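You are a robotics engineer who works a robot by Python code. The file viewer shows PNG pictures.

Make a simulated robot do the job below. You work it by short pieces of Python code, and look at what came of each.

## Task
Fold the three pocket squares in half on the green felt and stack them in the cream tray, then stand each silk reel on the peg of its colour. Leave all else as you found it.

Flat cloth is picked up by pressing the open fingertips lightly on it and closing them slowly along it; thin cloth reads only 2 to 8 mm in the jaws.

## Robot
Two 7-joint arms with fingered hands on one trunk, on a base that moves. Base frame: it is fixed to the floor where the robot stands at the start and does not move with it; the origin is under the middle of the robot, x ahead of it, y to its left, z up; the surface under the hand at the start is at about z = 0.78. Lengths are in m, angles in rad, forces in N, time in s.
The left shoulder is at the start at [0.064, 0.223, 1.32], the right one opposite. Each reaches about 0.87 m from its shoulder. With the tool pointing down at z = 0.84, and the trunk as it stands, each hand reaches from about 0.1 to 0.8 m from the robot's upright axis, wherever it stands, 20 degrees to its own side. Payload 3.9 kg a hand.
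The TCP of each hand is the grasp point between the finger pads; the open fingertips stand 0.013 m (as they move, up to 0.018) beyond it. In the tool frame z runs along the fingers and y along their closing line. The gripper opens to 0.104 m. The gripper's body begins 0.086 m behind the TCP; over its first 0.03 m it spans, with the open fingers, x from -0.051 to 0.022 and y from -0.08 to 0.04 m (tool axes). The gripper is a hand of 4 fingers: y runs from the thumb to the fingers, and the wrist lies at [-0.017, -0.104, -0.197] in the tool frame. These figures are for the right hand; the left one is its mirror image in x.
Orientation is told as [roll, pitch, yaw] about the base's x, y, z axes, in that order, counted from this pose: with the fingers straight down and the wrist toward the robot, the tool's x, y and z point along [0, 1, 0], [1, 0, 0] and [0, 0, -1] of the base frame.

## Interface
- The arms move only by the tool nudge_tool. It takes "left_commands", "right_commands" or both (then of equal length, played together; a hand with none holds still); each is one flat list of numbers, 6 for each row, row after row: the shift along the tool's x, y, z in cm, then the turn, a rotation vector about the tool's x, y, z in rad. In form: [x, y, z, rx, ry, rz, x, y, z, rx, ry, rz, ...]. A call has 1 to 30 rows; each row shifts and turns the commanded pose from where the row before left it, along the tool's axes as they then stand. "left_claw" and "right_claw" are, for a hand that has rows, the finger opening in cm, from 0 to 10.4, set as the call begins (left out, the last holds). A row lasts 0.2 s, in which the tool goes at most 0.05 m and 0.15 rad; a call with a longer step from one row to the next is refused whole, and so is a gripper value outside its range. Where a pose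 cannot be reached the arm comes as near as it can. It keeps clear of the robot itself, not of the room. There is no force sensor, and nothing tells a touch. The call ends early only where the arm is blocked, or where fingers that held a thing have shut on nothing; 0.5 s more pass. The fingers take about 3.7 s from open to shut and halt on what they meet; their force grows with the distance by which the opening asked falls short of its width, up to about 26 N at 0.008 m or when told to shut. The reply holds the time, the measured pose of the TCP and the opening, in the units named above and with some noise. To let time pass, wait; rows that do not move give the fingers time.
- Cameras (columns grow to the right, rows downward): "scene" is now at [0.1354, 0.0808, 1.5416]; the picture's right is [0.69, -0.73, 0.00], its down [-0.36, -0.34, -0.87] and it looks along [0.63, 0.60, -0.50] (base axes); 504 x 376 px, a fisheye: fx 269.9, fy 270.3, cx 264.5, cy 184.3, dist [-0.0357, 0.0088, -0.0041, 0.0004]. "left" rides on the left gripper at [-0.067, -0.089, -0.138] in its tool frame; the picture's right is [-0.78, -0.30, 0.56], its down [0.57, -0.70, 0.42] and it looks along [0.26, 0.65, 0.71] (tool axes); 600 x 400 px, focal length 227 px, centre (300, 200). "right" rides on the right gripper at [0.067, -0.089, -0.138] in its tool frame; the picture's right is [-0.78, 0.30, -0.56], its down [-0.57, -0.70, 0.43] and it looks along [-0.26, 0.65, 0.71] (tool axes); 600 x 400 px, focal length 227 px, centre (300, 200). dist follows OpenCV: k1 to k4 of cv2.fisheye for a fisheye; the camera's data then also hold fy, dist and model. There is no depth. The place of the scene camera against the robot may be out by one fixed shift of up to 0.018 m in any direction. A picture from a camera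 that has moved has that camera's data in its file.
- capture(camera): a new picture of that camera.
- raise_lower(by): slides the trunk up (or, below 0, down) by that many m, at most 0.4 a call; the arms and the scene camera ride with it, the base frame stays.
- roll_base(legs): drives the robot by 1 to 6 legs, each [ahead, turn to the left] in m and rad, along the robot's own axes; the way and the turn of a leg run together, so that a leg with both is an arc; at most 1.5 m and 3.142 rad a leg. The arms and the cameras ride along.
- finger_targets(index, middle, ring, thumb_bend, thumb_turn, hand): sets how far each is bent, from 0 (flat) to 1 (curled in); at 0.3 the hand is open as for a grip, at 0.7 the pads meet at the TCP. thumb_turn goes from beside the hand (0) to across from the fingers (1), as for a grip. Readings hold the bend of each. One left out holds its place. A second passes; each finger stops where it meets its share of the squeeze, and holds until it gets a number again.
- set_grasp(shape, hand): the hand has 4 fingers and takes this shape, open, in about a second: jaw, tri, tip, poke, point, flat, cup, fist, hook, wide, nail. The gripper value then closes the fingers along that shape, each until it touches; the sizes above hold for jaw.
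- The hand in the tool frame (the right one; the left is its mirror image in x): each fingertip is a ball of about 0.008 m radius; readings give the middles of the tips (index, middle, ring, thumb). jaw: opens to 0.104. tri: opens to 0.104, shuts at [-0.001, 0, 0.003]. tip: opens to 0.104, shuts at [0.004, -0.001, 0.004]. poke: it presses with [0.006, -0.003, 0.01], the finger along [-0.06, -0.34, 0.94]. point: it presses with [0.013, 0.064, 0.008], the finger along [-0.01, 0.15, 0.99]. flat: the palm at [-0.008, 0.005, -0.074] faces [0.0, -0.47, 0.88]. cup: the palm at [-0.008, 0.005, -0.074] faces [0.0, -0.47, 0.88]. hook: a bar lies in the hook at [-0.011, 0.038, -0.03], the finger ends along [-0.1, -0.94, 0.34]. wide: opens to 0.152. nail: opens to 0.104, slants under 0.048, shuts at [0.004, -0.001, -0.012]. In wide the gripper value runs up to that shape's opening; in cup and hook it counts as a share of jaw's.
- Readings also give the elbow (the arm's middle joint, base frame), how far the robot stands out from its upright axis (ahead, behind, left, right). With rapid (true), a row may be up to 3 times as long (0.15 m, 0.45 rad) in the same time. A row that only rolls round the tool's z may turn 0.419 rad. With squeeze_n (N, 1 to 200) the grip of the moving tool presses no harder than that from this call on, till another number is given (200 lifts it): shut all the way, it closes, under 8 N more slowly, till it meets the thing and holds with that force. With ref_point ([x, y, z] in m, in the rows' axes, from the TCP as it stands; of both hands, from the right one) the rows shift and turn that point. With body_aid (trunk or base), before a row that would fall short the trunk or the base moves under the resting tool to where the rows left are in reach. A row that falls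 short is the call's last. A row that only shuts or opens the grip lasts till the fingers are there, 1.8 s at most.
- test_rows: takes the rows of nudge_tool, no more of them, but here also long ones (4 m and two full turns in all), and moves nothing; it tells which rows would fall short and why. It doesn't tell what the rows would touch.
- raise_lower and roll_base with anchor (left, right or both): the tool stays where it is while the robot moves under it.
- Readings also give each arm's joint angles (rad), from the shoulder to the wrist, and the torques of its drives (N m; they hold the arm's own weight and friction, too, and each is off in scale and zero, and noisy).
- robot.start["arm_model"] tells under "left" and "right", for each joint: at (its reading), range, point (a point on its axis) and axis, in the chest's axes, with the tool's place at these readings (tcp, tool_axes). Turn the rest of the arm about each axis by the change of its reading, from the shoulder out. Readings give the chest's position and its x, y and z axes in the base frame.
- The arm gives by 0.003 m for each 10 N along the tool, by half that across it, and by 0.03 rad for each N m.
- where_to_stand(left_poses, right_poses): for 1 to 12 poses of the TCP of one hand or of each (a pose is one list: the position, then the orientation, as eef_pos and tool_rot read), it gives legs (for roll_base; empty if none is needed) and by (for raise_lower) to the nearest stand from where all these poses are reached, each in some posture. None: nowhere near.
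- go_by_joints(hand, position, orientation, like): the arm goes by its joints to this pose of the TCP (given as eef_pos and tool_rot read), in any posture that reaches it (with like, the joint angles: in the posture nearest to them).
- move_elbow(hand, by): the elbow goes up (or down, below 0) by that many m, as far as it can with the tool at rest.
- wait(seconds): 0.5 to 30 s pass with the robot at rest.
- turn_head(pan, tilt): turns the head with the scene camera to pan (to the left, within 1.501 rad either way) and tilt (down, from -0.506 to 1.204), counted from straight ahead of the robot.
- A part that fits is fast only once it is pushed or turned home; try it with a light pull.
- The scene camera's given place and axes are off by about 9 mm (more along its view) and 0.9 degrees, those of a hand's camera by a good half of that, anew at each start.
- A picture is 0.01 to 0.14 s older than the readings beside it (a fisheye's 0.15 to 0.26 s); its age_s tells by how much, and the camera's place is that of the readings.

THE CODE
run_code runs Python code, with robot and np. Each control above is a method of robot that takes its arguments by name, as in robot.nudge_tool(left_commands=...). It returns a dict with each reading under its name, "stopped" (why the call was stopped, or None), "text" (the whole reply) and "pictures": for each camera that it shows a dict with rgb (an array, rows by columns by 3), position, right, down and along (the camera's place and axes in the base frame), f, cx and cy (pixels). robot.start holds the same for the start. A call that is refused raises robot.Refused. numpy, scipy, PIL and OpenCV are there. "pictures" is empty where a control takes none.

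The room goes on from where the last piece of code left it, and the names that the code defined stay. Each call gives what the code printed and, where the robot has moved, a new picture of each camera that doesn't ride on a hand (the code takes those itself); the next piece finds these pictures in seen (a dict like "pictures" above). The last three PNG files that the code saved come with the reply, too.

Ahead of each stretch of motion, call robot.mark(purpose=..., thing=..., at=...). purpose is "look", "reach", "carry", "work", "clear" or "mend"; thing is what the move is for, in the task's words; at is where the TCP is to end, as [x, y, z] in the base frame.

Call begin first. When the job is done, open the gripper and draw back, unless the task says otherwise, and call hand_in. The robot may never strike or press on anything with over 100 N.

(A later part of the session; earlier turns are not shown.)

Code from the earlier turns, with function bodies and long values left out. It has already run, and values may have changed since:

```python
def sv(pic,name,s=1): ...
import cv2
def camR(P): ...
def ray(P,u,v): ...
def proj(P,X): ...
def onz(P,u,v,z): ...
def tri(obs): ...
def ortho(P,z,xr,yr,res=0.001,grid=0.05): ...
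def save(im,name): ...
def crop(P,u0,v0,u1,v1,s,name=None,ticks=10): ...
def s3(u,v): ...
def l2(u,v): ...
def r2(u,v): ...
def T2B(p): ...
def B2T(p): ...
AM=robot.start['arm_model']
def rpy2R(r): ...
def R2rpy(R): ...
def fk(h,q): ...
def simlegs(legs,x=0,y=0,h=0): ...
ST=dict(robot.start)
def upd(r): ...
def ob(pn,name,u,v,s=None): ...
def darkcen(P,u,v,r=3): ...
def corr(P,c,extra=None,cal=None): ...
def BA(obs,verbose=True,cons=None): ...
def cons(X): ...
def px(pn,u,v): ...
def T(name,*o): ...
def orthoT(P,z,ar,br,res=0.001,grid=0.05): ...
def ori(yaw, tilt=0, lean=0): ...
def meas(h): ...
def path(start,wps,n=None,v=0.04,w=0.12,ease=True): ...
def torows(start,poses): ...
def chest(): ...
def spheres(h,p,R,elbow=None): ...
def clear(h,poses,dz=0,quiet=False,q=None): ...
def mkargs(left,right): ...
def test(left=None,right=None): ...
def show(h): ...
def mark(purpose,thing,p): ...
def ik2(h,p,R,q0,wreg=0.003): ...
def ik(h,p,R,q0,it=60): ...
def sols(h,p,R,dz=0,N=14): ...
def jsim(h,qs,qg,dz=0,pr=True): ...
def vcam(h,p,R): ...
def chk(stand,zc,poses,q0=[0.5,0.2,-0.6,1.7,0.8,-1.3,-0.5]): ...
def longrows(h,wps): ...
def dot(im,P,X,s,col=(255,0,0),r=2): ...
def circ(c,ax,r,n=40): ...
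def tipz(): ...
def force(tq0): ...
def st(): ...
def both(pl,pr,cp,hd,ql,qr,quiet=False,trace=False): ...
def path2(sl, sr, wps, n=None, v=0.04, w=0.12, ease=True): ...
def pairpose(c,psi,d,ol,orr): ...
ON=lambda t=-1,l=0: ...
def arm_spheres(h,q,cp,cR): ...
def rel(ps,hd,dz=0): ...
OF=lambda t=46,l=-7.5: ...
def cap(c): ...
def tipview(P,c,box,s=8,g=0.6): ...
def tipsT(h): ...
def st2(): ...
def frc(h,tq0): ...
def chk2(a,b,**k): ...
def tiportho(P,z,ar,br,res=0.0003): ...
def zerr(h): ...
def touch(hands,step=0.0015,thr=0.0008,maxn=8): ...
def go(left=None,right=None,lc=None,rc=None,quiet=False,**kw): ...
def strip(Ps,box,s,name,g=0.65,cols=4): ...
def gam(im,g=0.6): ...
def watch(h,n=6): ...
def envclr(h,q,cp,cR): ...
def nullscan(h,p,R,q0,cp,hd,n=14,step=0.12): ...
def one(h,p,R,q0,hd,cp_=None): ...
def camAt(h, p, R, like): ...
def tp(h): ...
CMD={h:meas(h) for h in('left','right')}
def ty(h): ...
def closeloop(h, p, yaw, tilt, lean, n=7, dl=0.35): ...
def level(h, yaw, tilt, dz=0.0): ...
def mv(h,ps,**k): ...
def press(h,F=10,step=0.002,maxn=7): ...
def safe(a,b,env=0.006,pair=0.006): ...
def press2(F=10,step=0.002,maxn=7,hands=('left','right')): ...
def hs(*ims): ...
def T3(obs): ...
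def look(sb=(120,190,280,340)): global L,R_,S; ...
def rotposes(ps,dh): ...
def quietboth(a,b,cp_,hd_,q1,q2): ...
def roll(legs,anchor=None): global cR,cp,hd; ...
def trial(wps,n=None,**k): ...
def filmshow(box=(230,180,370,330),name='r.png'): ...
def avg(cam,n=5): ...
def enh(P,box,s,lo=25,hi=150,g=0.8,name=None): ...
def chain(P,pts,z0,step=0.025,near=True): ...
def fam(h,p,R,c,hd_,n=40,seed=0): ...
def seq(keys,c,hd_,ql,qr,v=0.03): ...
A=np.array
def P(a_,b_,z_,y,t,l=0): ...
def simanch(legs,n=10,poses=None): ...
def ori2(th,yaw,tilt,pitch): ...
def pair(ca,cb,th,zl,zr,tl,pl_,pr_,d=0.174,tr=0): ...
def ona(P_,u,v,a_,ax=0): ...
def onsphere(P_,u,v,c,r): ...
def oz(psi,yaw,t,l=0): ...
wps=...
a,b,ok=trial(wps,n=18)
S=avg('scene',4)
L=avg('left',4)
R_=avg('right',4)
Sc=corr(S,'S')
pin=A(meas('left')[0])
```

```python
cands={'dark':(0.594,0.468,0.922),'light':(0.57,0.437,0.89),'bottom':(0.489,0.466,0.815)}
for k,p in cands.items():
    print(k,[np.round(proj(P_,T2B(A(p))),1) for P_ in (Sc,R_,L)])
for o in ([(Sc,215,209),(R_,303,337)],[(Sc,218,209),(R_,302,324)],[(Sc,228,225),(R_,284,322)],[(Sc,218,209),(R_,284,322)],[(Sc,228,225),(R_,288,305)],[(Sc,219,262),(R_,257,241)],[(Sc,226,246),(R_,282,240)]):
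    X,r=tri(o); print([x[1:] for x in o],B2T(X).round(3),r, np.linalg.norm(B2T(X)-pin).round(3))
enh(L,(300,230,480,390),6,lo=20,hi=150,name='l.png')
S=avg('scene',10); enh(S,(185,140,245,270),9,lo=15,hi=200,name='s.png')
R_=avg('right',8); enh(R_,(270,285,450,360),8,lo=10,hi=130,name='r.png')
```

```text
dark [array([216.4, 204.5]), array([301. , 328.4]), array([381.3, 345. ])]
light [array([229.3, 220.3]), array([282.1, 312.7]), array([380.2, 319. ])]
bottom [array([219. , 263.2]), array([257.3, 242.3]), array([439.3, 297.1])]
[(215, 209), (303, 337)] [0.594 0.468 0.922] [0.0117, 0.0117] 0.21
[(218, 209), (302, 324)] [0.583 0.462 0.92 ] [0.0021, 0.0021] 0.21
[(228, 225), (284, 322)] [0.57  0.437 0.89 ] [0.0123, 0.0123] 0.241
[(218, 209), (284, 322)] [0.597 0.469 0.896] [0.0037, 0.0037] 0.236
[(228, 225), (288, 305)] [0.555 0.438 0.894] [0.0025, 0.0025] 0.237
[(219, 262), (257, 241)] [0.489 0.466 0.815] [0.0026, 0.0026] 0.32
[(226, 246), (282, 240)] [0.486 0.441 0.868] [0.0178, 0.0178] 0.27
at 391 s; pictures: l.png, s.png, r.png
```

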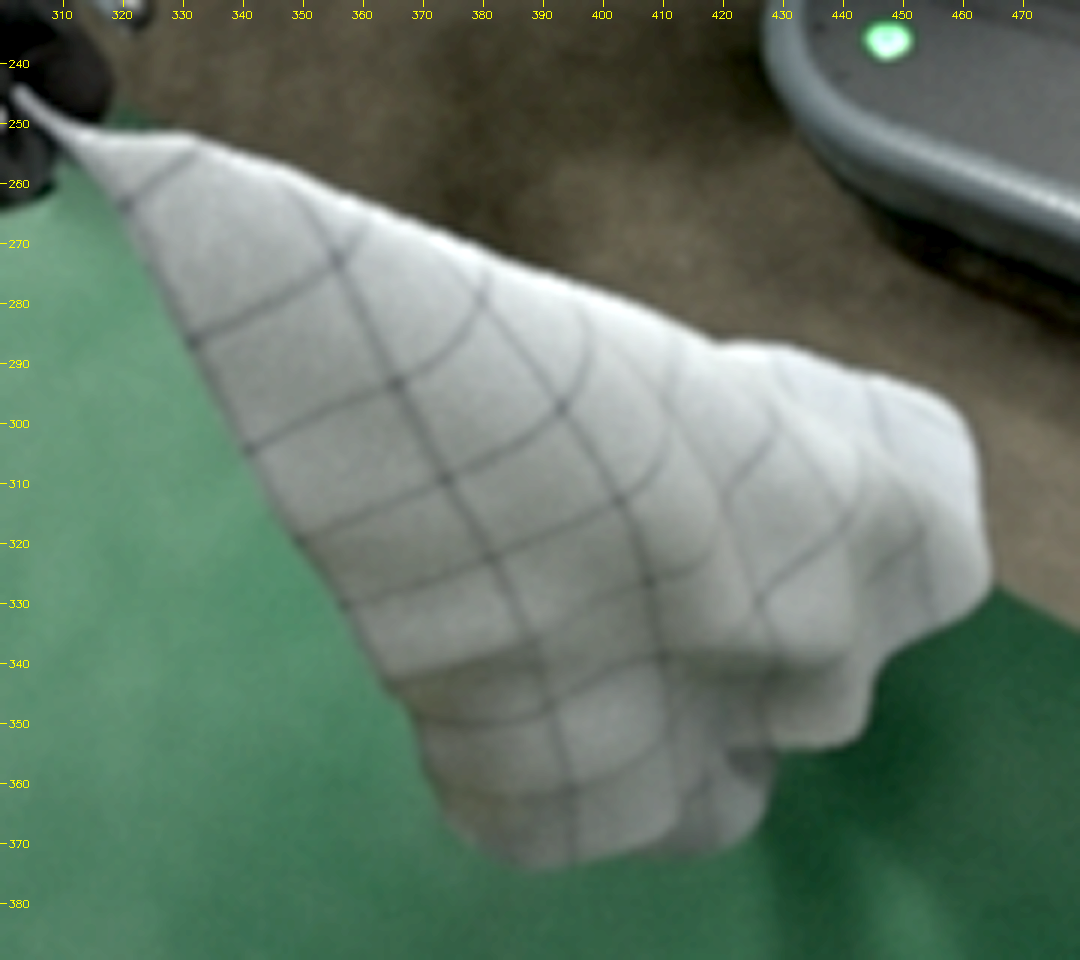

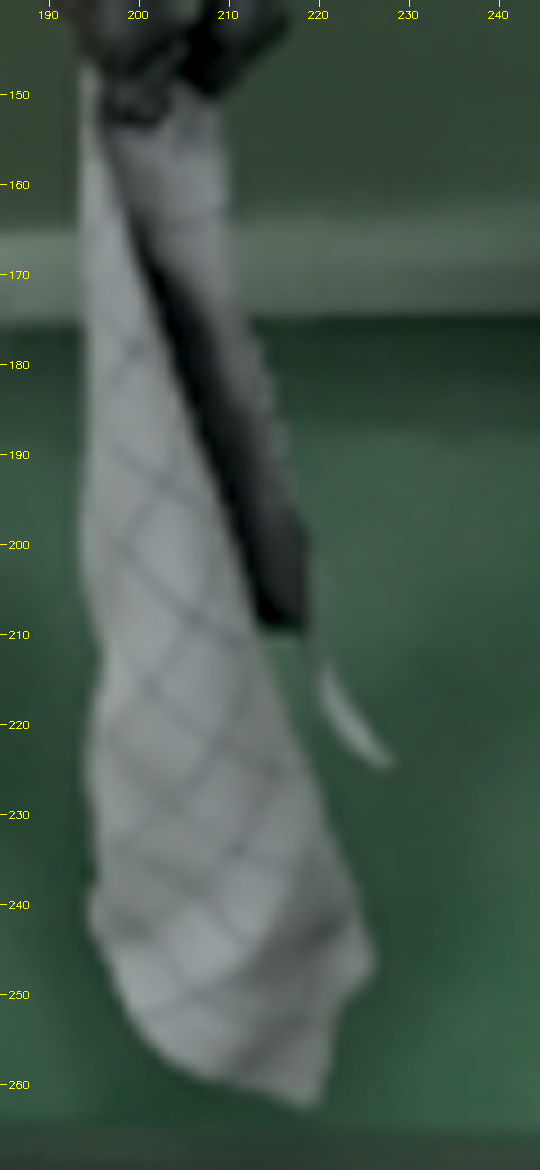

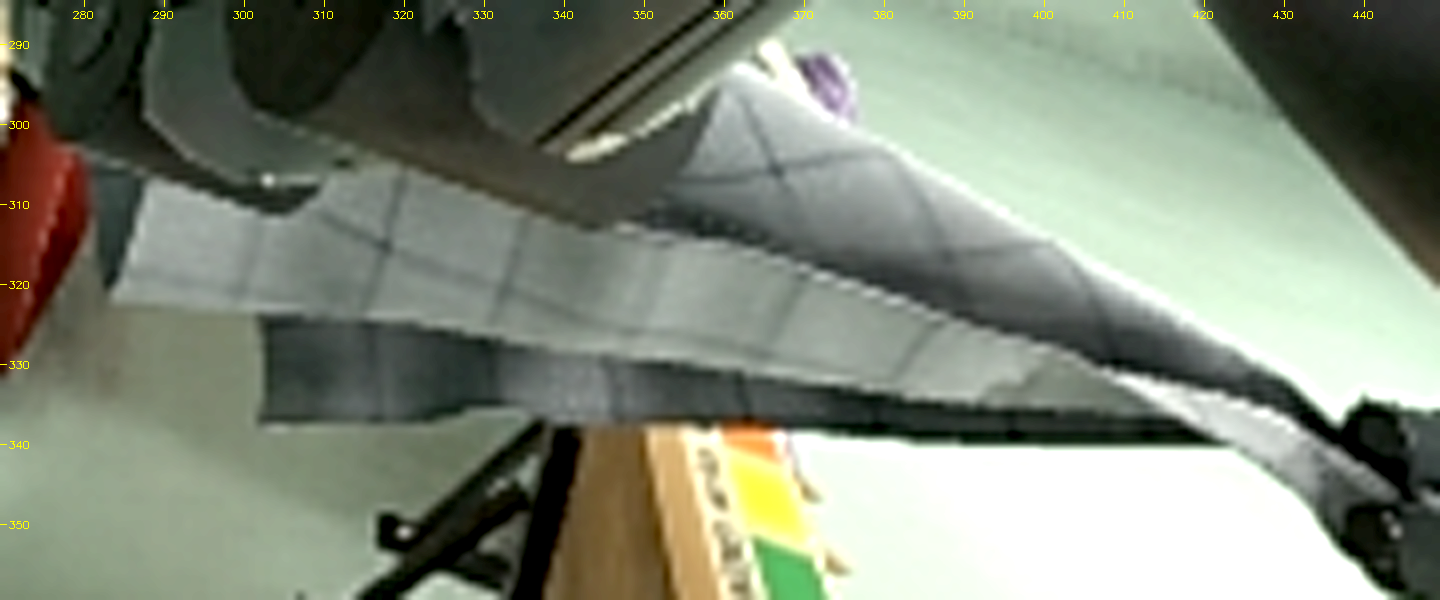

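```python
print([k for k in ST.keys()])
print(ST['left_joints'] if 'left_joints' in ST else '', AM['left']['range'],AM['right']['range'])
print(T3([(R_,303,337),(L,385,374)]))
```

```text
['stopped', 'text', 'time', 'left_eef_pos', 'left_tool_rot', 'left_grip_width', 'left_shape', 'left_bend', 'left_fingertips', 'left_joint angles', 'left_joint torques', 'left_elbow', 'right_eef_pos', 'right_tool_rot', 'right_grip_width', 'right_shape', 'right_bend', 'right_fingertips', 'right_joint angles', 'right_joint torques', 'right_elbow', 'trunk travel left (down, up)', 'robot x, y, heading', 'stands out', 'chest position', 'chest axes', 'head pan, tilt', 'pictures', 'arm_model', "right joints allow a turn about the tool's z of", "left joints allow a turn about the tool's z of", 'stopped in row 1 (left hand)', 'stopped in row 1 (right hand)', 'stopped in row 5 (right hand)', 'right hand out of reach, approached as far as the arm can', 'stopped in leg 1']
 [[-1.15192, 2.96706], [-0.40143, 2.56563], [-2.56563, 2.56563], [0.03491, 2.51327], [-2.86234, 2.86234], [-2.00713, 2.00713], [-3.00197, 3.00197]] [[-1.15192, 2.96706], [-0.40143, 2.56563], [-2.56563, 2.56563], [0.03491, 2.51327], [-2.86234, 2.86234], [-2.00713, 2.00713], [-3.00197, 3.00197]]
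[0.615 0.489 0.929]
at 391 s; pictures: none, as the robot has not moved
```

```python
ql0,qr0=A(ST['left_joint angles']),A(ST['right_joint angles']); print(ql0,qr0,ST["left joints allow a turn about the tool's z of"],ST['left_elbow'],ST['right_elbow'])
cp,cR=chest(); hd=np.degrees(np.arctan2(cR[1,0],cR[0,0])); print(cp,hd)
def simkeys(keys,c=None,h=None,ql=None,qr=None):
    c=cp if c is None else c; h=hd if h is None else h
    ql=ST['left_joint angles'] if ql is None else ql; qr=ST['right_joint angles'] if qr is None else qr
    for k0,k1 in zip(keys[:-1],keys[1:]):
        W,(ql,qr)=seq([k0,k1],c,h,ql,qr)
        print(k1[0][0],k1[1][0],W['env'],W['pair'][0],W['ik'][0],W['marg'],W['swmin'][0],W['swmax'][0],'\n    ',ql.round(2),qr.round(2))
    return ql,qr
g=(A([0.555,0.44,0.905]),oz(55,90,58))
keys=[(CMD['left'],CMD['right']),(CMD['left'],g),
 (P(0.54,0.47,1.09,-150,25),(A([0.54,0.32,0.96]),oz(30,130,55))),
 (P(0.52,0.47,1.03,-179,45),P(0.52,0.25,1.03,179,45)),
 (P(0.60,0.47,0.90,-179,50),P(0.60,0.25,0.90,179,50)),
 (P(0.47,0.47,0.80,-179,62),P(0.47,0.25,0.80,179,62))]
simkeys(keys)
```

```text
[ 1.206  0.899 -0.658  1.354  2.224 -1.798 -1.215] [ 0.84   1.255 -1.452  1.805 -0.37   0.775 -0.056] [1.396, -4.538] [0.1411, 0.78, 1.211] [0.238, -0.067, 1.1702]
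[-0.0054  0.3469  1.2186] -1.3190515731279797
[0.555 0.47  1.128] [0.555 0.44  0.905] (0.117, 9, 'right', 'wrist', 'shelf') 0.159 0.0 (0.22, 0, 'left', 6) 0.428 0.561 
     [ 1.25  0.94 -0.75  1.35  2.29 -1.76 -1.25] [ 1.1   0.66 -1.53  1.3  -0.34  0.72  0.12]
[0.54 0.47 1.09] [0.54 0.32 0.96] (0.117, 0, 'right', 'wrist', 'shelf') 0.123 0.0 (0.25, 0, 'left', 6) 0.414 0.56 
     [ 1.35  1.15 -1.    1.88  1.98 -1.54 -1.61] [ 1.56  1.08 -1.87  1.78 -0.84  0.47  0.54]
[0.52 0.47 1.03] [0.52 0.25 1.03] (0.153, 0, 'left', 'thumbbase', 'rack') 0.102 0.0 (0.26, 9, 'left', 4) 0.381 0.467 
     [ 1.39  1.21 -1.29  2.25  1.51 -1.42 -1.76] [ 1.92  1.02 -1.87  1.8  -1.29  1.11  1.02]
[0.6  0.47 0.9 ] [0.6  0.25 0.9 ] (0.114, 8, 'right', 'housing', 'shelf') 0.1 0.0 (0.26, 0, 'left', 4) 0.381 0.476 
     [ 1.23  0.98 -1.48  1.91  1.16 -1.18 -1.82] [ 1.6   0.78 -1.83  1.45 -1.53  0.94  0.99]
[0.47 0.47 0.8 ] [0.47 0.25 0.8 ] (0.046, 6, 'right', 'index', 'table') 0.1 0.0 (0.35, 6, 'left', 4) 0.372 0.476 
     [ 0.9   1.01 -1.72  2.17  0.33 -1.15 -1.34] [ 1.44  0.74 -1.92  1.89 -2.35  0.95  1.82]
at 391 s; pictures: none, as the robot has not moved
```

```python
Rg=oz(55,90,58); pre=A([0.520,0.386,0.912])
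a,b,ok=trial([(CMD['left'],(pre,Rg))])
if ok:
    mark('reach','corner of the grey pocket square',A([0.562,0.447,0.912]))
    mv('right',b,c=4.0)
    R1=R_; S1=S
    S=avg('scene',4); R_=avg('right',4); Sc=corr(S,'S')
    enh(S,(185,140,285,280),7,lo=15,hi=200,name='s.png'); enh(R_,(220,170,460,380),5,lo=5,hi=130,name='r.png')
    print(meas('right')[0],ST['right_grip_width'],tipsT('right'))
    print(proj(R_,T2B(A([0.55,0.437,0.895]))),proj(R_,T2B(A([0.597,0.469,0.896]))))
```

```text
{'env': (0.126, 5, 'left', 'thumbbase', 'rack'), 'pair': (0.186, 5, 'index', 'kn'), 'ik': (0.0, 5, 'right'), 'marg': (0.22, 0, 'left', 6), 'swmin': (0.432, 0, 'right'), 'swmax': (0.561, 3, 'left')} 
   ql [ 1.24  0.93 -0.74  1.35  2.28 -1.77 -1.24] qr [ 1.04  0.88 -1.51  1.53 -0.37  0.7   0.11]
True reach ok
[0.5198 0.3865 0.9124] 0.0386 [[0.4972 0.4013 0.9021]
 [0.502  0.4102 0.9203]
 [0.5061 0.4164 0.9396]
 [0.5439 0.3724 0.9107]]
[281.2741 267.1562] [275.8061 305.1893]
at 393 s; pictures: scene, s.png, r.png
```

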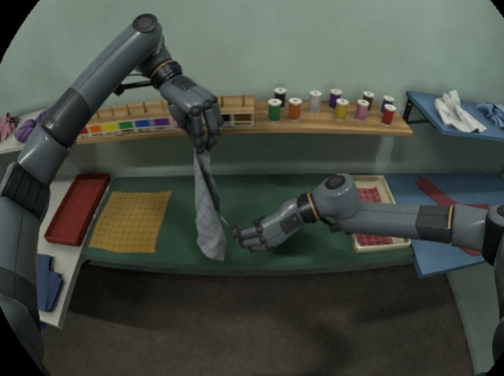

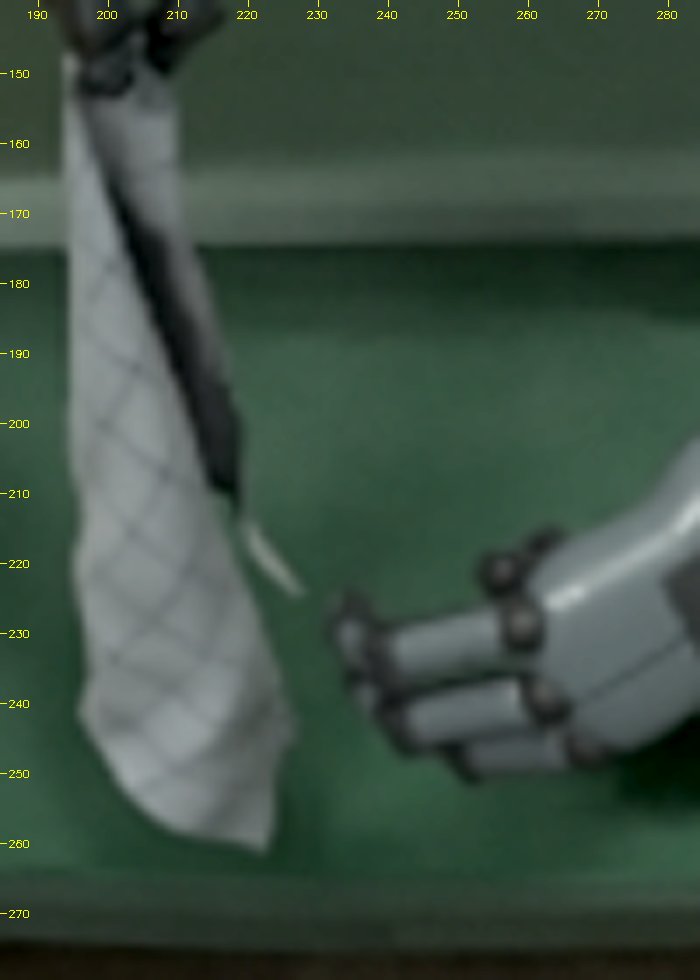

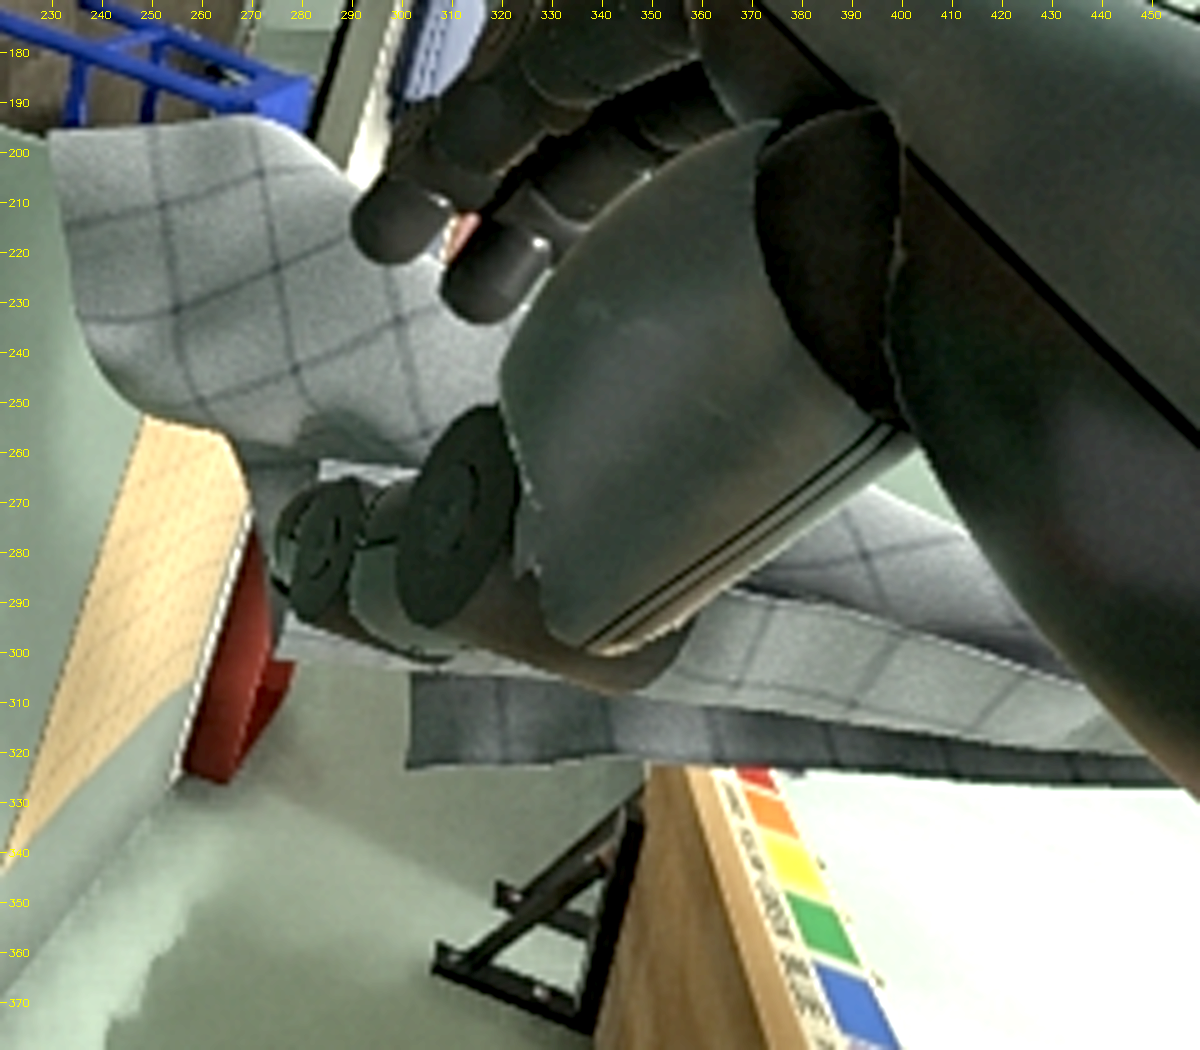

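```python
for o in ([(Sc,227.5,224.3),(R_,283.5,261.5)],[(Sc,218,209),(R_,275,301)],[(R1,284,322),(R_,275,301)],[(R1,302,337),(R_,301,323)],[(R1,256,241),(R_,229,196)],[(Sc,222,261),(R_,229,196)]):
    X,r=tri(o); print([x[1:] for x in o],B2T(X).round(3),r, np.linalg.norm(B2T(X)-pin).round(3))
# where does the scene camera put my right fingertips?
print(proj(Sc,T2B(tipsT('right')[2])),proj(Sc,T2B(tipsT('right')[1])),proj(Sc,T2B(tipsT('right')[0])))
print([proj(R_,T2B(t)) for t in tipsT('right')])
print([proj(Sc,T2B(t)) for t in tipsT('left')])
```

```text
[(227.5, 224.3), (283.5, 261.5)] [0.547 0.439 0.897] [0.0032, 0.0032] 0.233
[(218, 209), (275, 301)] [0.596 0.468 0.896] [0.004, 0.004] 0.235
[(284, 322), (275, 301)] [0.59  0.46  0.895] [0.0004, 0.0004] 0.236
[(302, 337), (301, 323)] [0.606 0.469 0.927] [0.0003, 0.0003] 0.207
[(256, 241), (229, 196)] [0.492 0.47  0.807] [0.005, 0.005] 0.327
[(222, 261), (229, 196)] [0.497 0.459 0.81 ] [0.0011, 0.0011] 0.324
[234.2761 228.5654] [237.6956 235.1885] [242.0932 241.541 ]
[array([298.372 , 214.7362]), array([318.0686, 226.4991]), array([338.1679, 237.2363]), array([286.0887, 279.1895])]
[array([197.6079, 148.2087]), array([206.408 , 145.0513]), array([209.7797, 138.1059]), array([200.8905, 144.4783])]
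at 393 s; pictures: none, as the robot has not moved
```

```python
g=A([0.562,0.444,0.914])
a,b,ok=trial([(CMD['left'],(g,Rg))],n=5)
if ok:
    mv('right',b,c=3.4)
    S=avg('scene',3); R_=avg('right',3); Sc=corr(S,'S')
    enh(S,(185,140,285,280),7,lo=15,hi=200,name='s.png'); enh(R_,(200,150,440,360),5,lo=5,hi=130,name='r.png')
    print(meas('right')[0],ST['right_grip_width'],tipsT('right'))
    print(proj(R_,T2B(A([0.545,0.436,0.897]))),proj(R_,T2B(A([0.59,0.46,0.895]))),proj(R_,T2B(g)))
```

```text
{'env': (0.109, 4, 'right', 'wrist', 'shelf'), 'pair': (0.149, 4, 'ring', 'palm3'), 'ik': (0.0, 4, 'right'), 'marg': (0.22, 0, 'left', 6), 'swmin': (0.491, 0, 'right'), 'swmax': (0.561, 2, 'left')} 
   ql [ 1.24  0.93 -0.73  1.35  2.27 -1.77 -1.24] qr [ 1.13  0.66 -1.54  1.29 -0.32  0.72  0.13]
True reach ok
[0.5623 0.4448 0.9143] 0.0328 [[0.5417 0.4576 0.9049]
 [0.5469 0.4668 0.9207]
 [0.5512 0.4724 0.9418]
 [0.5851 0.4322 0.9125]]
[283.8124 216.4578] [271.7474 269.7231] [300.4264 244.6019]
at 394 s; pictures: scene, s.png, r.png
```

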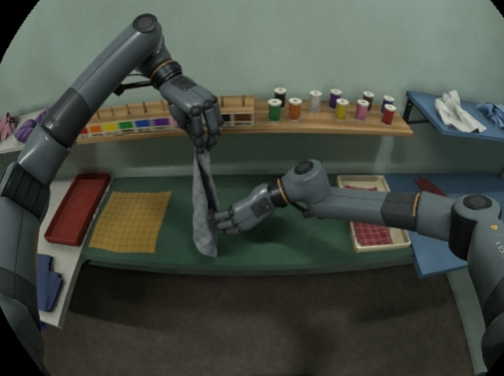

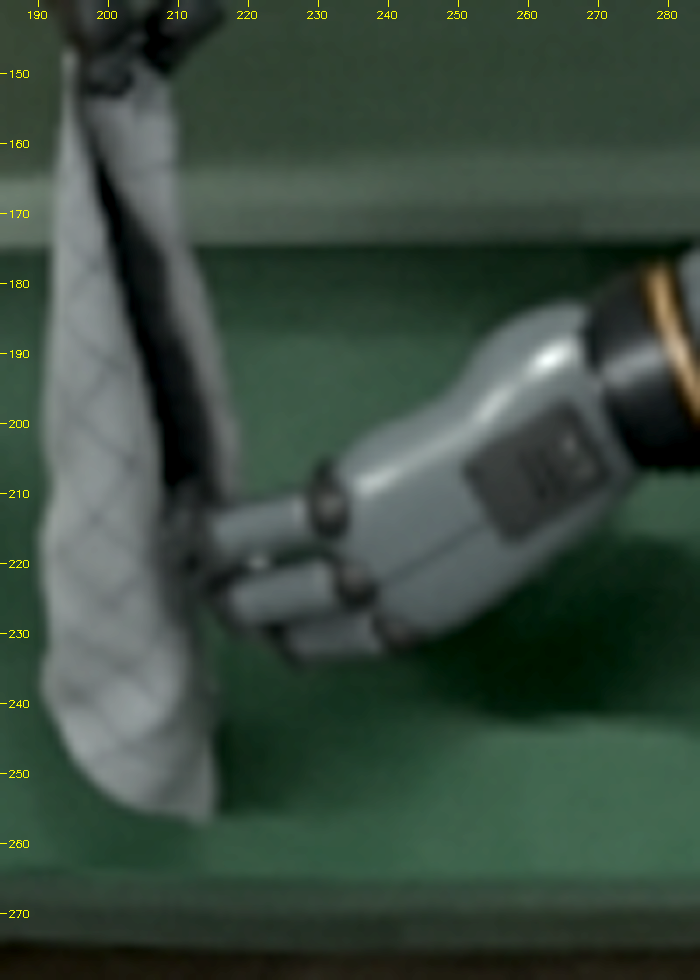

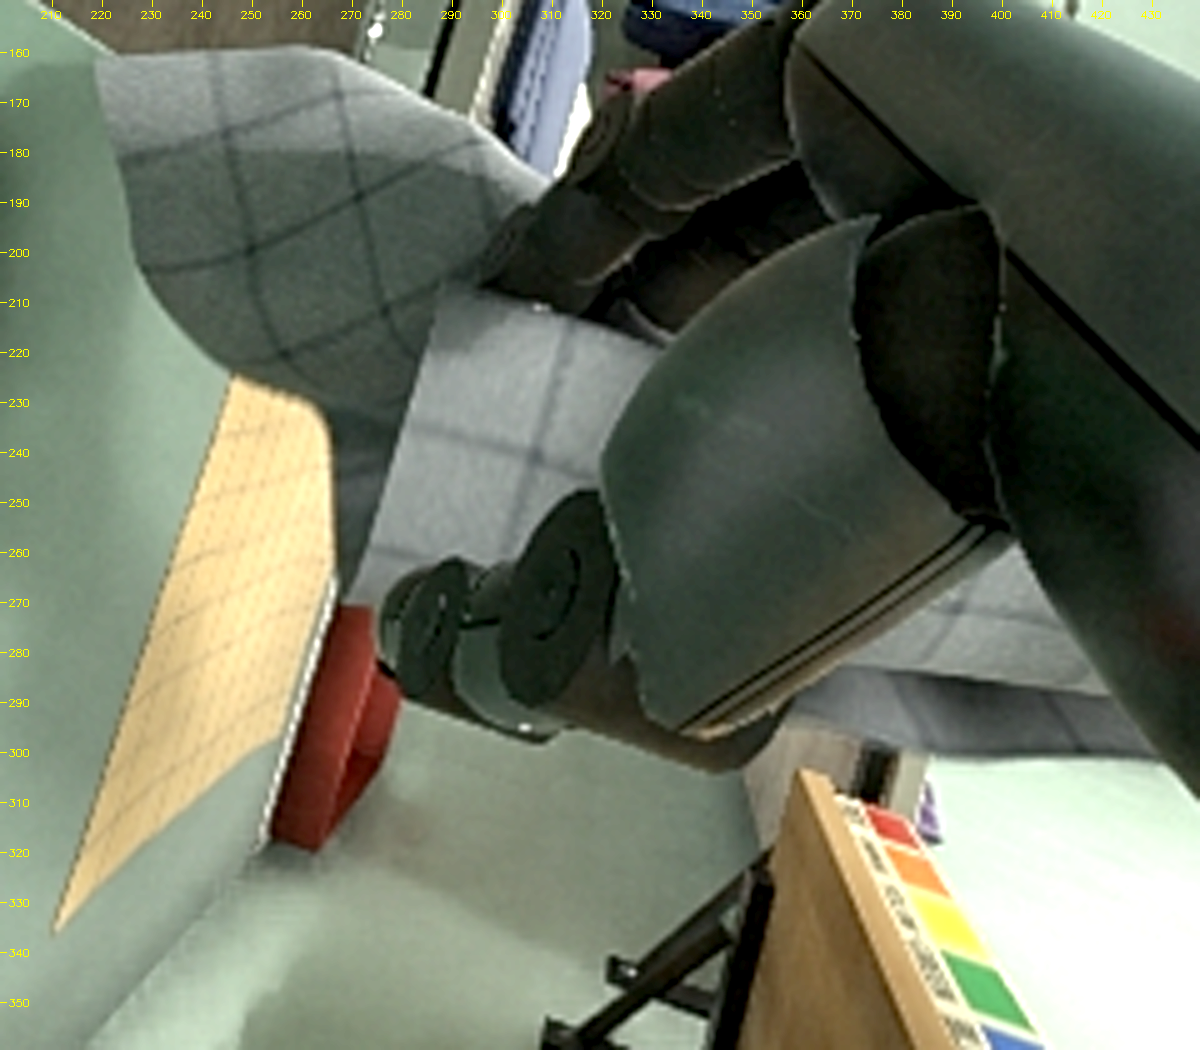

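```python
mv('right',[CMD['right']],c=0)
print(ST['right_grip_width'],ST['time'])
film=[]
watch('right',4)
R_=avg('right',3); enh(R_,(200,150,440,360),5,lo=5,hi=130,name='r.png')
```

```text
0.0 397.5
398.1 0.0 [[0.0066, 0.0049, 0.0047], [-0.0106, 0.0048, 0.0056], [-0.0002, -0.0039, 0.0034]] [0.9061 0.9202 0.9126] [ 1.5  1.3 -4.7]
at 398 s; pictures: scene, r.png
```

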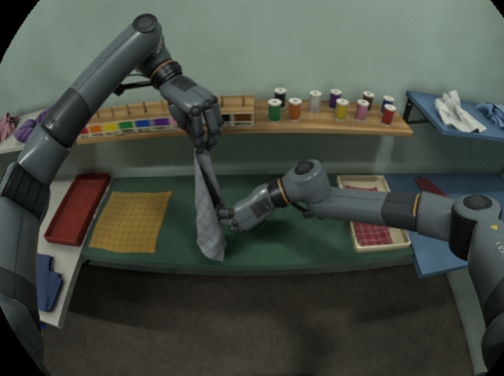

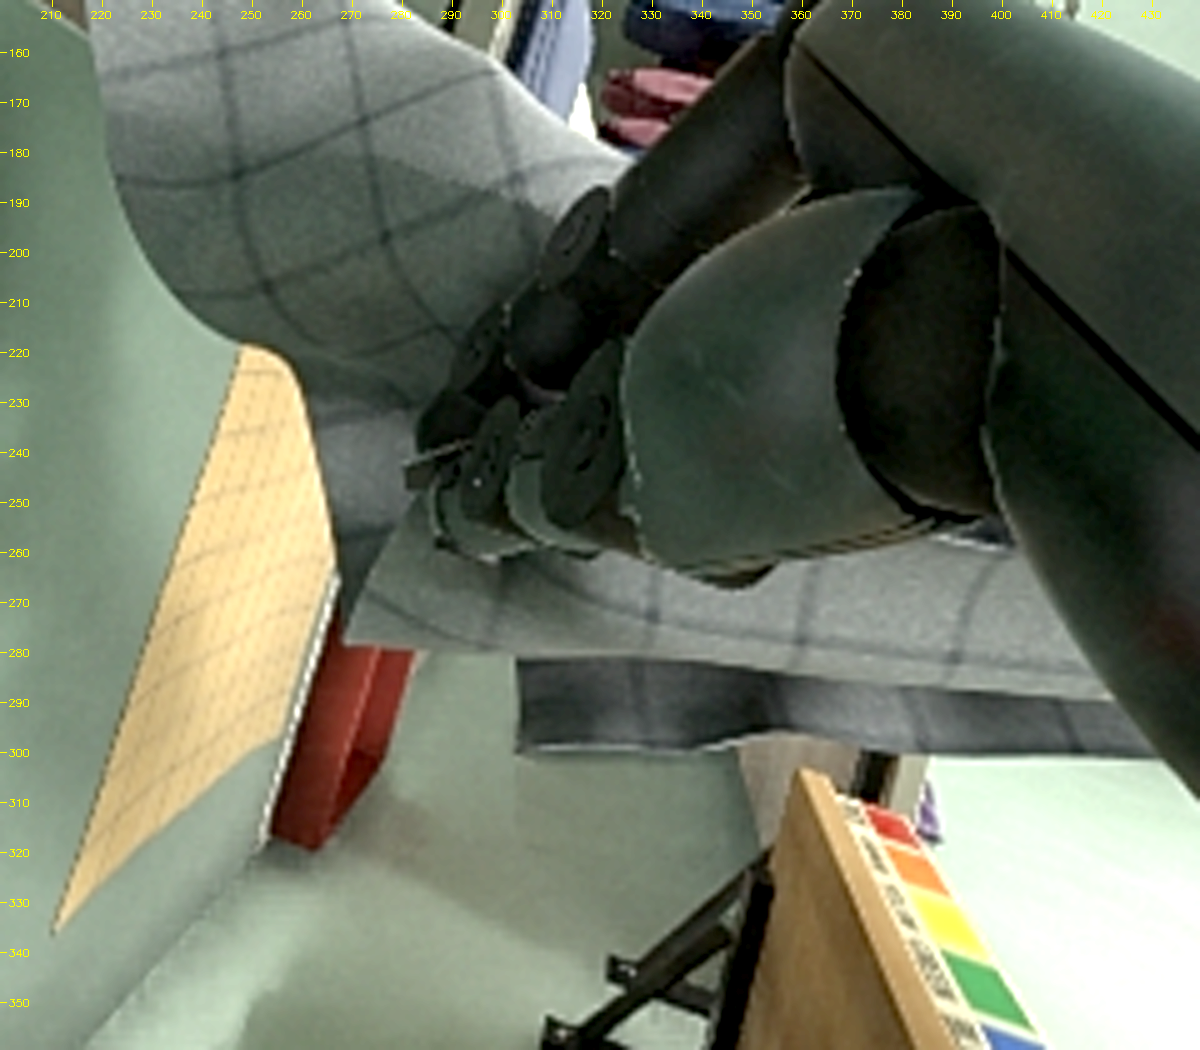

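```python
def PP(a_,z_,t,bl=0.47,d=0.208): return (P(a_,bl,z_,-179.5,t),P(a_,bl-d,z_,179.5,t))
for t1,t2 in ((25,30),(35,38)):
    print('---',t1,t2)
    keys=[(CMD['left'],CMD['right']),
     (P(0.535,0.47,1.115,-140,20),(A([0.535,0.36,0.945]),oz(40,115,52))),
     (P(0.51,0.47,1.085,-162,22),(A([0.51,0.285,1.0]),oz(20,150,40))),
     PP(0.475,1.04,t1),PP(0.455,0.965,t1),PP(0.55,0.945,t2),PP(0.615,0.91,t2),PP(0.58,0.86,48),PP(0.475,0.80,62)]
    simkeys(keys)
    print([round(float(np.linalg.norm(k[0][0]-k[1][0])),3) for k in keys])
```

```text
--- 25 30
[0.535 0.47  1.115] [0.535 0.36  0.945] (0.109, 0, 'right', 'wrist', 'shelf') 0.124 0.0 (0.22, 0, 'left', 6) 0.448 0.561 
     [ 1.29  1.13 -0.86  1.83  2.04 -1.59 -1.45] [ 1.4   0.98 -1.75  1.67 -0.62  0.55  0.4 ]
[0.51  0.47  1.085] [0.51  0.285 1.   ] (0.154, 1, 'right', 'housing', 'shelf') 0.107 0.0 (0.41, 4, 'left', 6) 0.41 0.476 
     [ 1.47  1.16 -1.15  1.92  2.07 -1.59 -1.74] [ 1.8   1.07 -1.9   1.78 -1.    0.89  0.82]
[0.475 0.47  1.04 ] [0.475 0.262 1.04 ] (0.173, 0, 'left', 'thumbbase', 'rack') 0.084 0.0 (0.4, 6, 'left', 4) 0.41 0.455 
     [ 1.57  1.18 -1.37  2.11  1.98 -1.52 -1.88] [ 1.88  0.96 -1.83  1.68 -0.99  1.36  0.88]
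[0.455 0.47  0.965] [0.455 0.262 0.965] (0.187, 5, 'right', 'housing', 'shelf') 0.084 0.0 (0.32, 5, 'left', 4) 0.395 0.434 
     [ 1.51  1.16 -1.51  2.19  1.83 -1.36 -1.84] [ 1.74  0.93 -1.84  1.74 -1.12  1.24  0.94]
[0.55  0.47  0.945] [0.55  0.262 0.945] (0.119, 6, 'right', 'housing', 'shelf') 0.078 0.0 (0.32, 0, 'left', 4) 0.395 0.491 
     [ 1.49  1.01 -1.54  1.87  1.74 -1.34 -1.99] [ 1.66  0.78 -1.8   1.4  -1.16  1.25  0.79]
[0.615 0.47  0.91 ] [0.615 0.262 0.91 ] (0.053, 5, 'right', 'housing', 'shelf') 0.069 0.0 (0.64, 0, 'left', 4) 0.47 0.558 
     [ 1.44  0.82 -1.55  1.53  1.73 -1.33 -2.16] [ 1.56  0.59 -1.8   1.01 -1.13  1.28  0.6 ]
[0.58 0.47 0.86] [0.58  0.262 0.86 ] (0.053, 0, 'right', 'housing', 'shelf') 0.069 0.0 (0.6, 6, 'left', 4) 0.459 0.558 
     [ 1.35  0.96 -1.72  1.91  1.18 -1.03 -1.74] [ 1.56  0.72 -1.87  1.43 -1.55  0.9   1.03]
[0.475 0.47  0.8  ] [0.475 0.262 0.8  ] (0.039, 4, 'left', 'index', 'table') 0.089 0.0 (0.36, 6, 'left', 4) 0.376 0.48 
     [ 1.04  1.   -1.86  2.16  0.36 -1.1  -1.25] [ 1.45  0.69 -1.92  1.85 -2.32  0.95  1.81]
[0.216, 0.202, 0.204, 0.208, 0.208, 0.208, 0.208, 0.208, 0.208]
--- 35 38
[0.535 0.47  1.115] [0.535 0.36  0.945] (0.109, 0, 'right', 'wrist', 'shelf') 0.124 0.0 (0.22, 0, 'left', 6) 0.448 0.561 
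     [ 1.29  1.13 -0.86  1.83  2.04 -1.59 -1.45] [ 1.4   0.98 -1.75  1.67 -0.62  0.55  0.4 ]
[0.51  0.47  1.085] [0.51  0.285 1.   ] (0.154, 1, 'right', 'housing', 'shelf') 0.107 0.0 (0.41, 4, 'left', 6) 0.41 0.476 
     [ 1.47  1.16 -1.15  1.92  2.07 -1.59 -1.74] [ 1.8   1.07 -1.9   1.78 -1.    0.89  0.82]
[0.475 0.47  1.04 ] [0.475 0.262 1.04 ] (0.173, 0, 'left', 'thumbbase', 'rack') 0.089 0.0 (0.24, 6, 'left', 4) 0.375 0.455 
     [ 1.53  1.25 -1.34  2.27  1.79 -1.45 -1.78] [ 1.92  1.01 -1.84  1.82 -1.13  1.23  1.  ]
[0.455 0.47  0.965] [0.455 0.262 0.965] (0.206, 5, 'left', 'ring', 'table') 0.089 0.0 (0.17, 5, 'left', 4) 0.359 0.398 
     [ 1.42  1.22 -1.47  2.34  1.58 -1.32 -1.71] [ 1.78  0.97 -1.85  1.87 -1.29  1.12  1.1 ]
[0.55  0.47  0.945] [0.55  0.262 0.945] (0.142, 6, 'right', 'housing', 'shelf') 0.084 0.0 (0.17, 0, 'left', 4) 0.359 0.463 
     [ 1.41  1.06 -1.49  2.01  1.53 -1.29 -1.88] [ 1.67  0.83 -1.8   1.52 -1.3   1.14  0.91]
[0.615 0.47  0.91 ] [0.615 0.262 0.91 ] (0.074, 5, 'right', 'housing', 'shelf') 0.075 0.0 (0.51, 0, 'left', 4) 0.441 0.53 
     [ 1.38  0.89 -1.51  1.68  1.53 -1.26 -2.04] [ 1.58  0.67 -1.79  1.18 -1.26  1.15  0.72]
[0.58 0.47 0.86] [0.58  0.262 0.86 ] (0.074, 0, 'right', 'housing', 'shelf') 0.075 0.0 (0.6, 5, 'left', 4) 0.459 0.53 
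     [ 1.28  0.96 -1.64  1.91  1.15 -1.08 -1.76] [ 1.55  0.72 -1.86  1.43 -1.56  0.91  1.03]
[0.475 0.47  0.8  ] [0.475 0.262 0.8  ] (0.039, 4, 'left', 'index', 'table') 0.089 0.0 (0.36, 6, 'left', 4) 0.375 0.48 
     [ 1.01  1.   -1.82  2.16  0.36 -1.11 -1.28] [ 1.45  0.69 -1.92  1.85 -2.32  0.95  1.81]
[0.216, 0.202, 0.204, 0.208, 0.208, 0.208, 0.208, 0.208, 0.208]
at 398 s; pictures: none, as the robot has not moved
```

```python
wps=[(P(0.535,0.47,1.115,-140,20),(A([0.535,0.36,0.945]),oz(40,115,52))),
     (P(0.51,0.47,1.09,-162,22),(A([0.51,0.285,1.005]),oz(20,150,40))),
     PP(0.47,1.055,25)]
a,b,ok=trial(wps,n=22)
print(max(np.linalg.norm(x[0]-y[0]) for x,y in zip(a,b)))
if ok:
    mark('work','fold the grey pocket square',A([0.47,0.262,1.055]))
    r=go(a,b); print(r['stopped'])
    S=avg('scene',3); L=cap('left'); R_=cap('right')
    enh(S,(150,110,350,320),5,lo=15,hi=200,name='s.png'); save(gam(crop(R_,100,100,500,400,3,None,ticks=0),0.7),'r.png'); save(gam(crop(L,100,100,500,400,3,None,ticks=0),0.7),'l.png')
```

```text
{'env': (0.11, 0, 'right', 'wrist', 'shelf'), 'pair': (0.084, 21, 'housing', 'wrist'), 'ik': (0.0, 21, 'right'), 'marg': (0.22, 0, 'left', 6), 'swmin': (0.408, 21, 'left'), 'swmax': (0.558, 0, 'left')} 
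   ql [ 1.6   1.2  -1.35  2.13  2.02 -1.54 -1.87] qr [ 1.91  0.98 -1.83  1.7  -0.97  1.38  0.88]
True reach ok
0.2155708977865657
left t 403.7 pos [0.4703 0.4694 1.0557] err [ 0.0003 -0.0006  0.0007] rot [-0.003  0.001  0.003] w 0.0 tq [14.12, 4.0, 6.99, -1.24, -0.81, -0.46, 0.2]
right t 403.7 pos [0.4702 0.262  1.0557] err [ 0.0002 -0.      0.0007] rot [ 0.004  0.002 -0.004] w 0.0 tq [16.17, 3.65, 5.96, -5.12, 0.71, 0.62, -0.11]
None
at 404 s; pictures: scene, s.png, r.png, l.png
```

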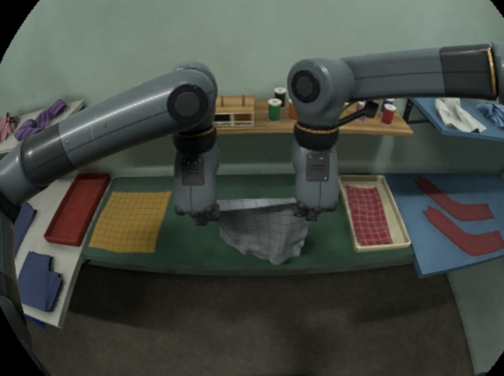

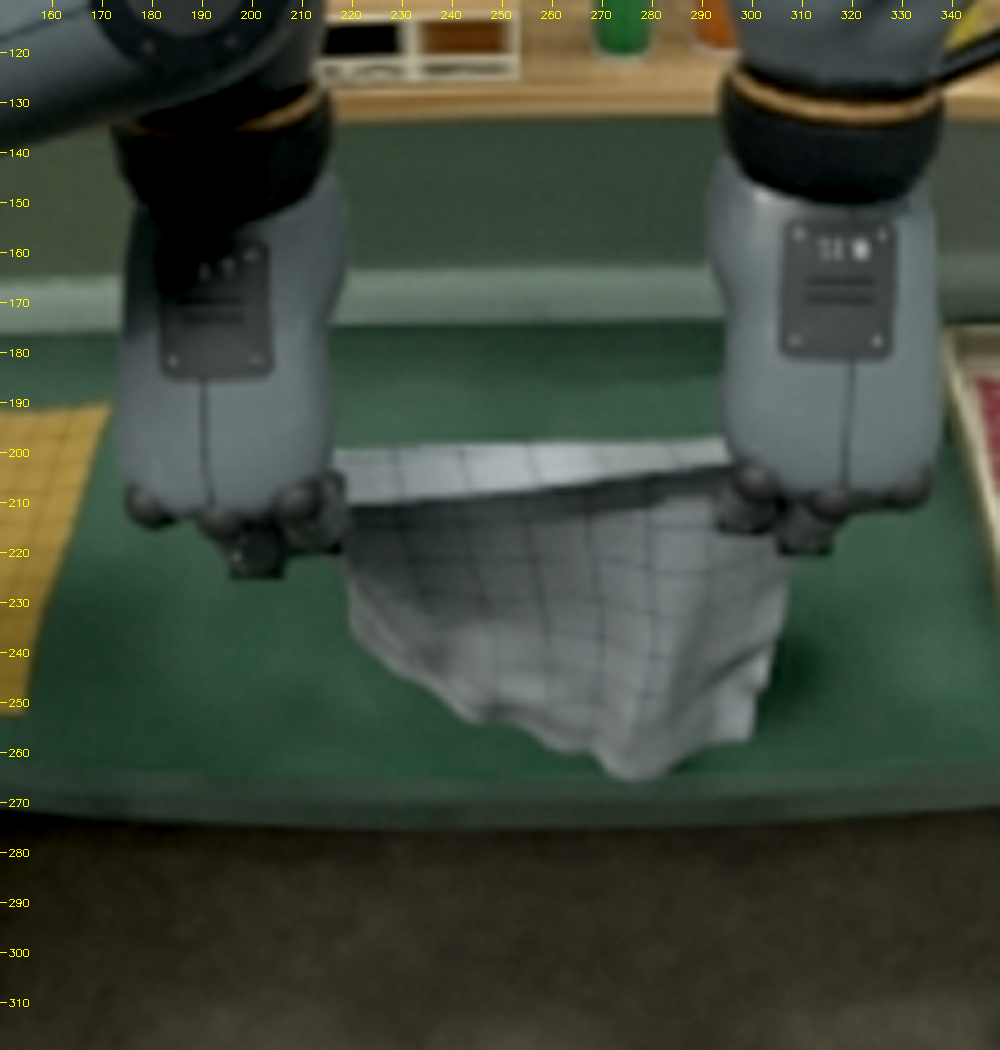

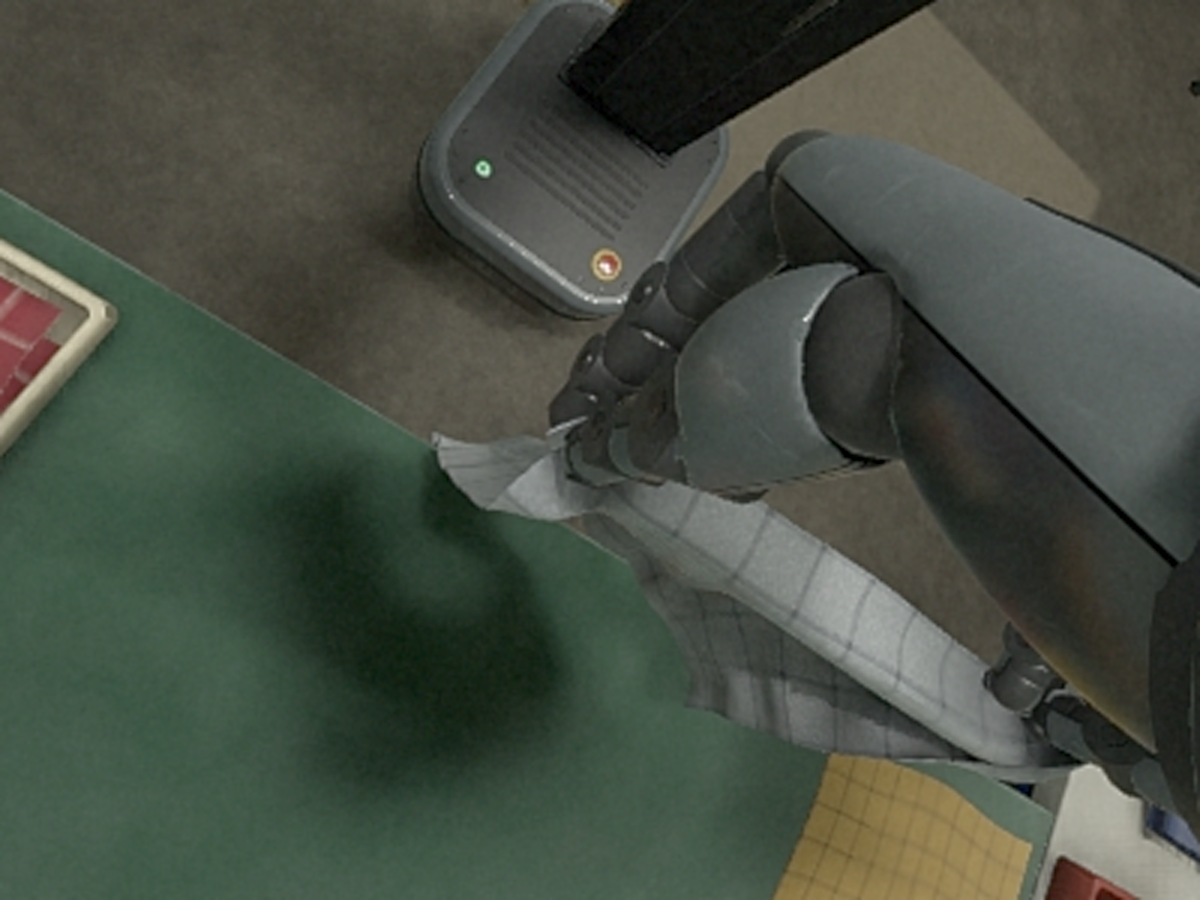

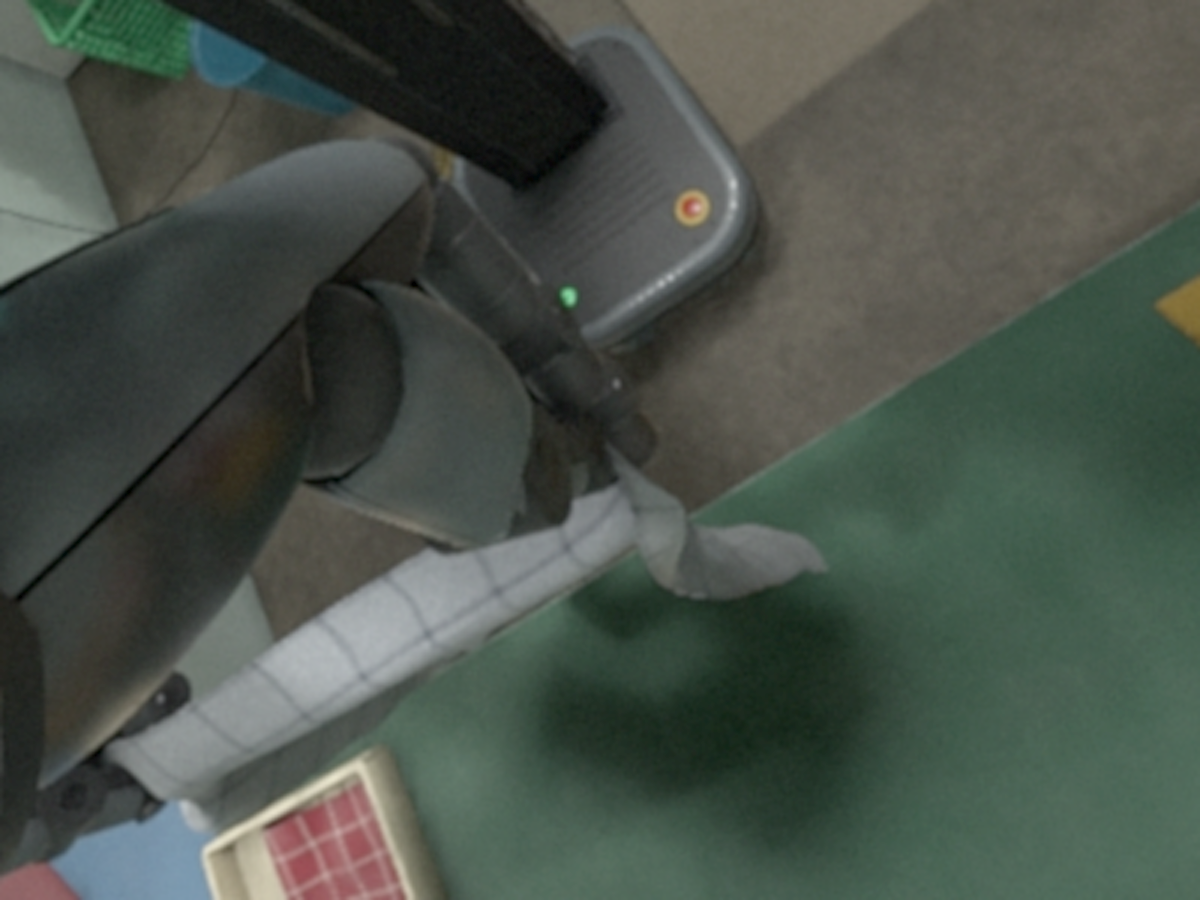

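```python
import time
ims=[]
for i in range(3):
    time.sleep(0.8); S=avg('scene',2); ims.append(enh(S,(190,185,320,280),5,lo=15,hi=200))
save(np.vstack(ims),'s.png'); L=avg('left',3); R_=avg('right',3); Sc=corr(S,'S')
enh(R_,(220,210,480,380),5,lo=10,hi=170,name='r.png'); enh(L,(120,210,400,390),5,lo=20,hi=170,name='l.png')
```

```text
at 405 s; pictures: s.png, r.png, l.png
```

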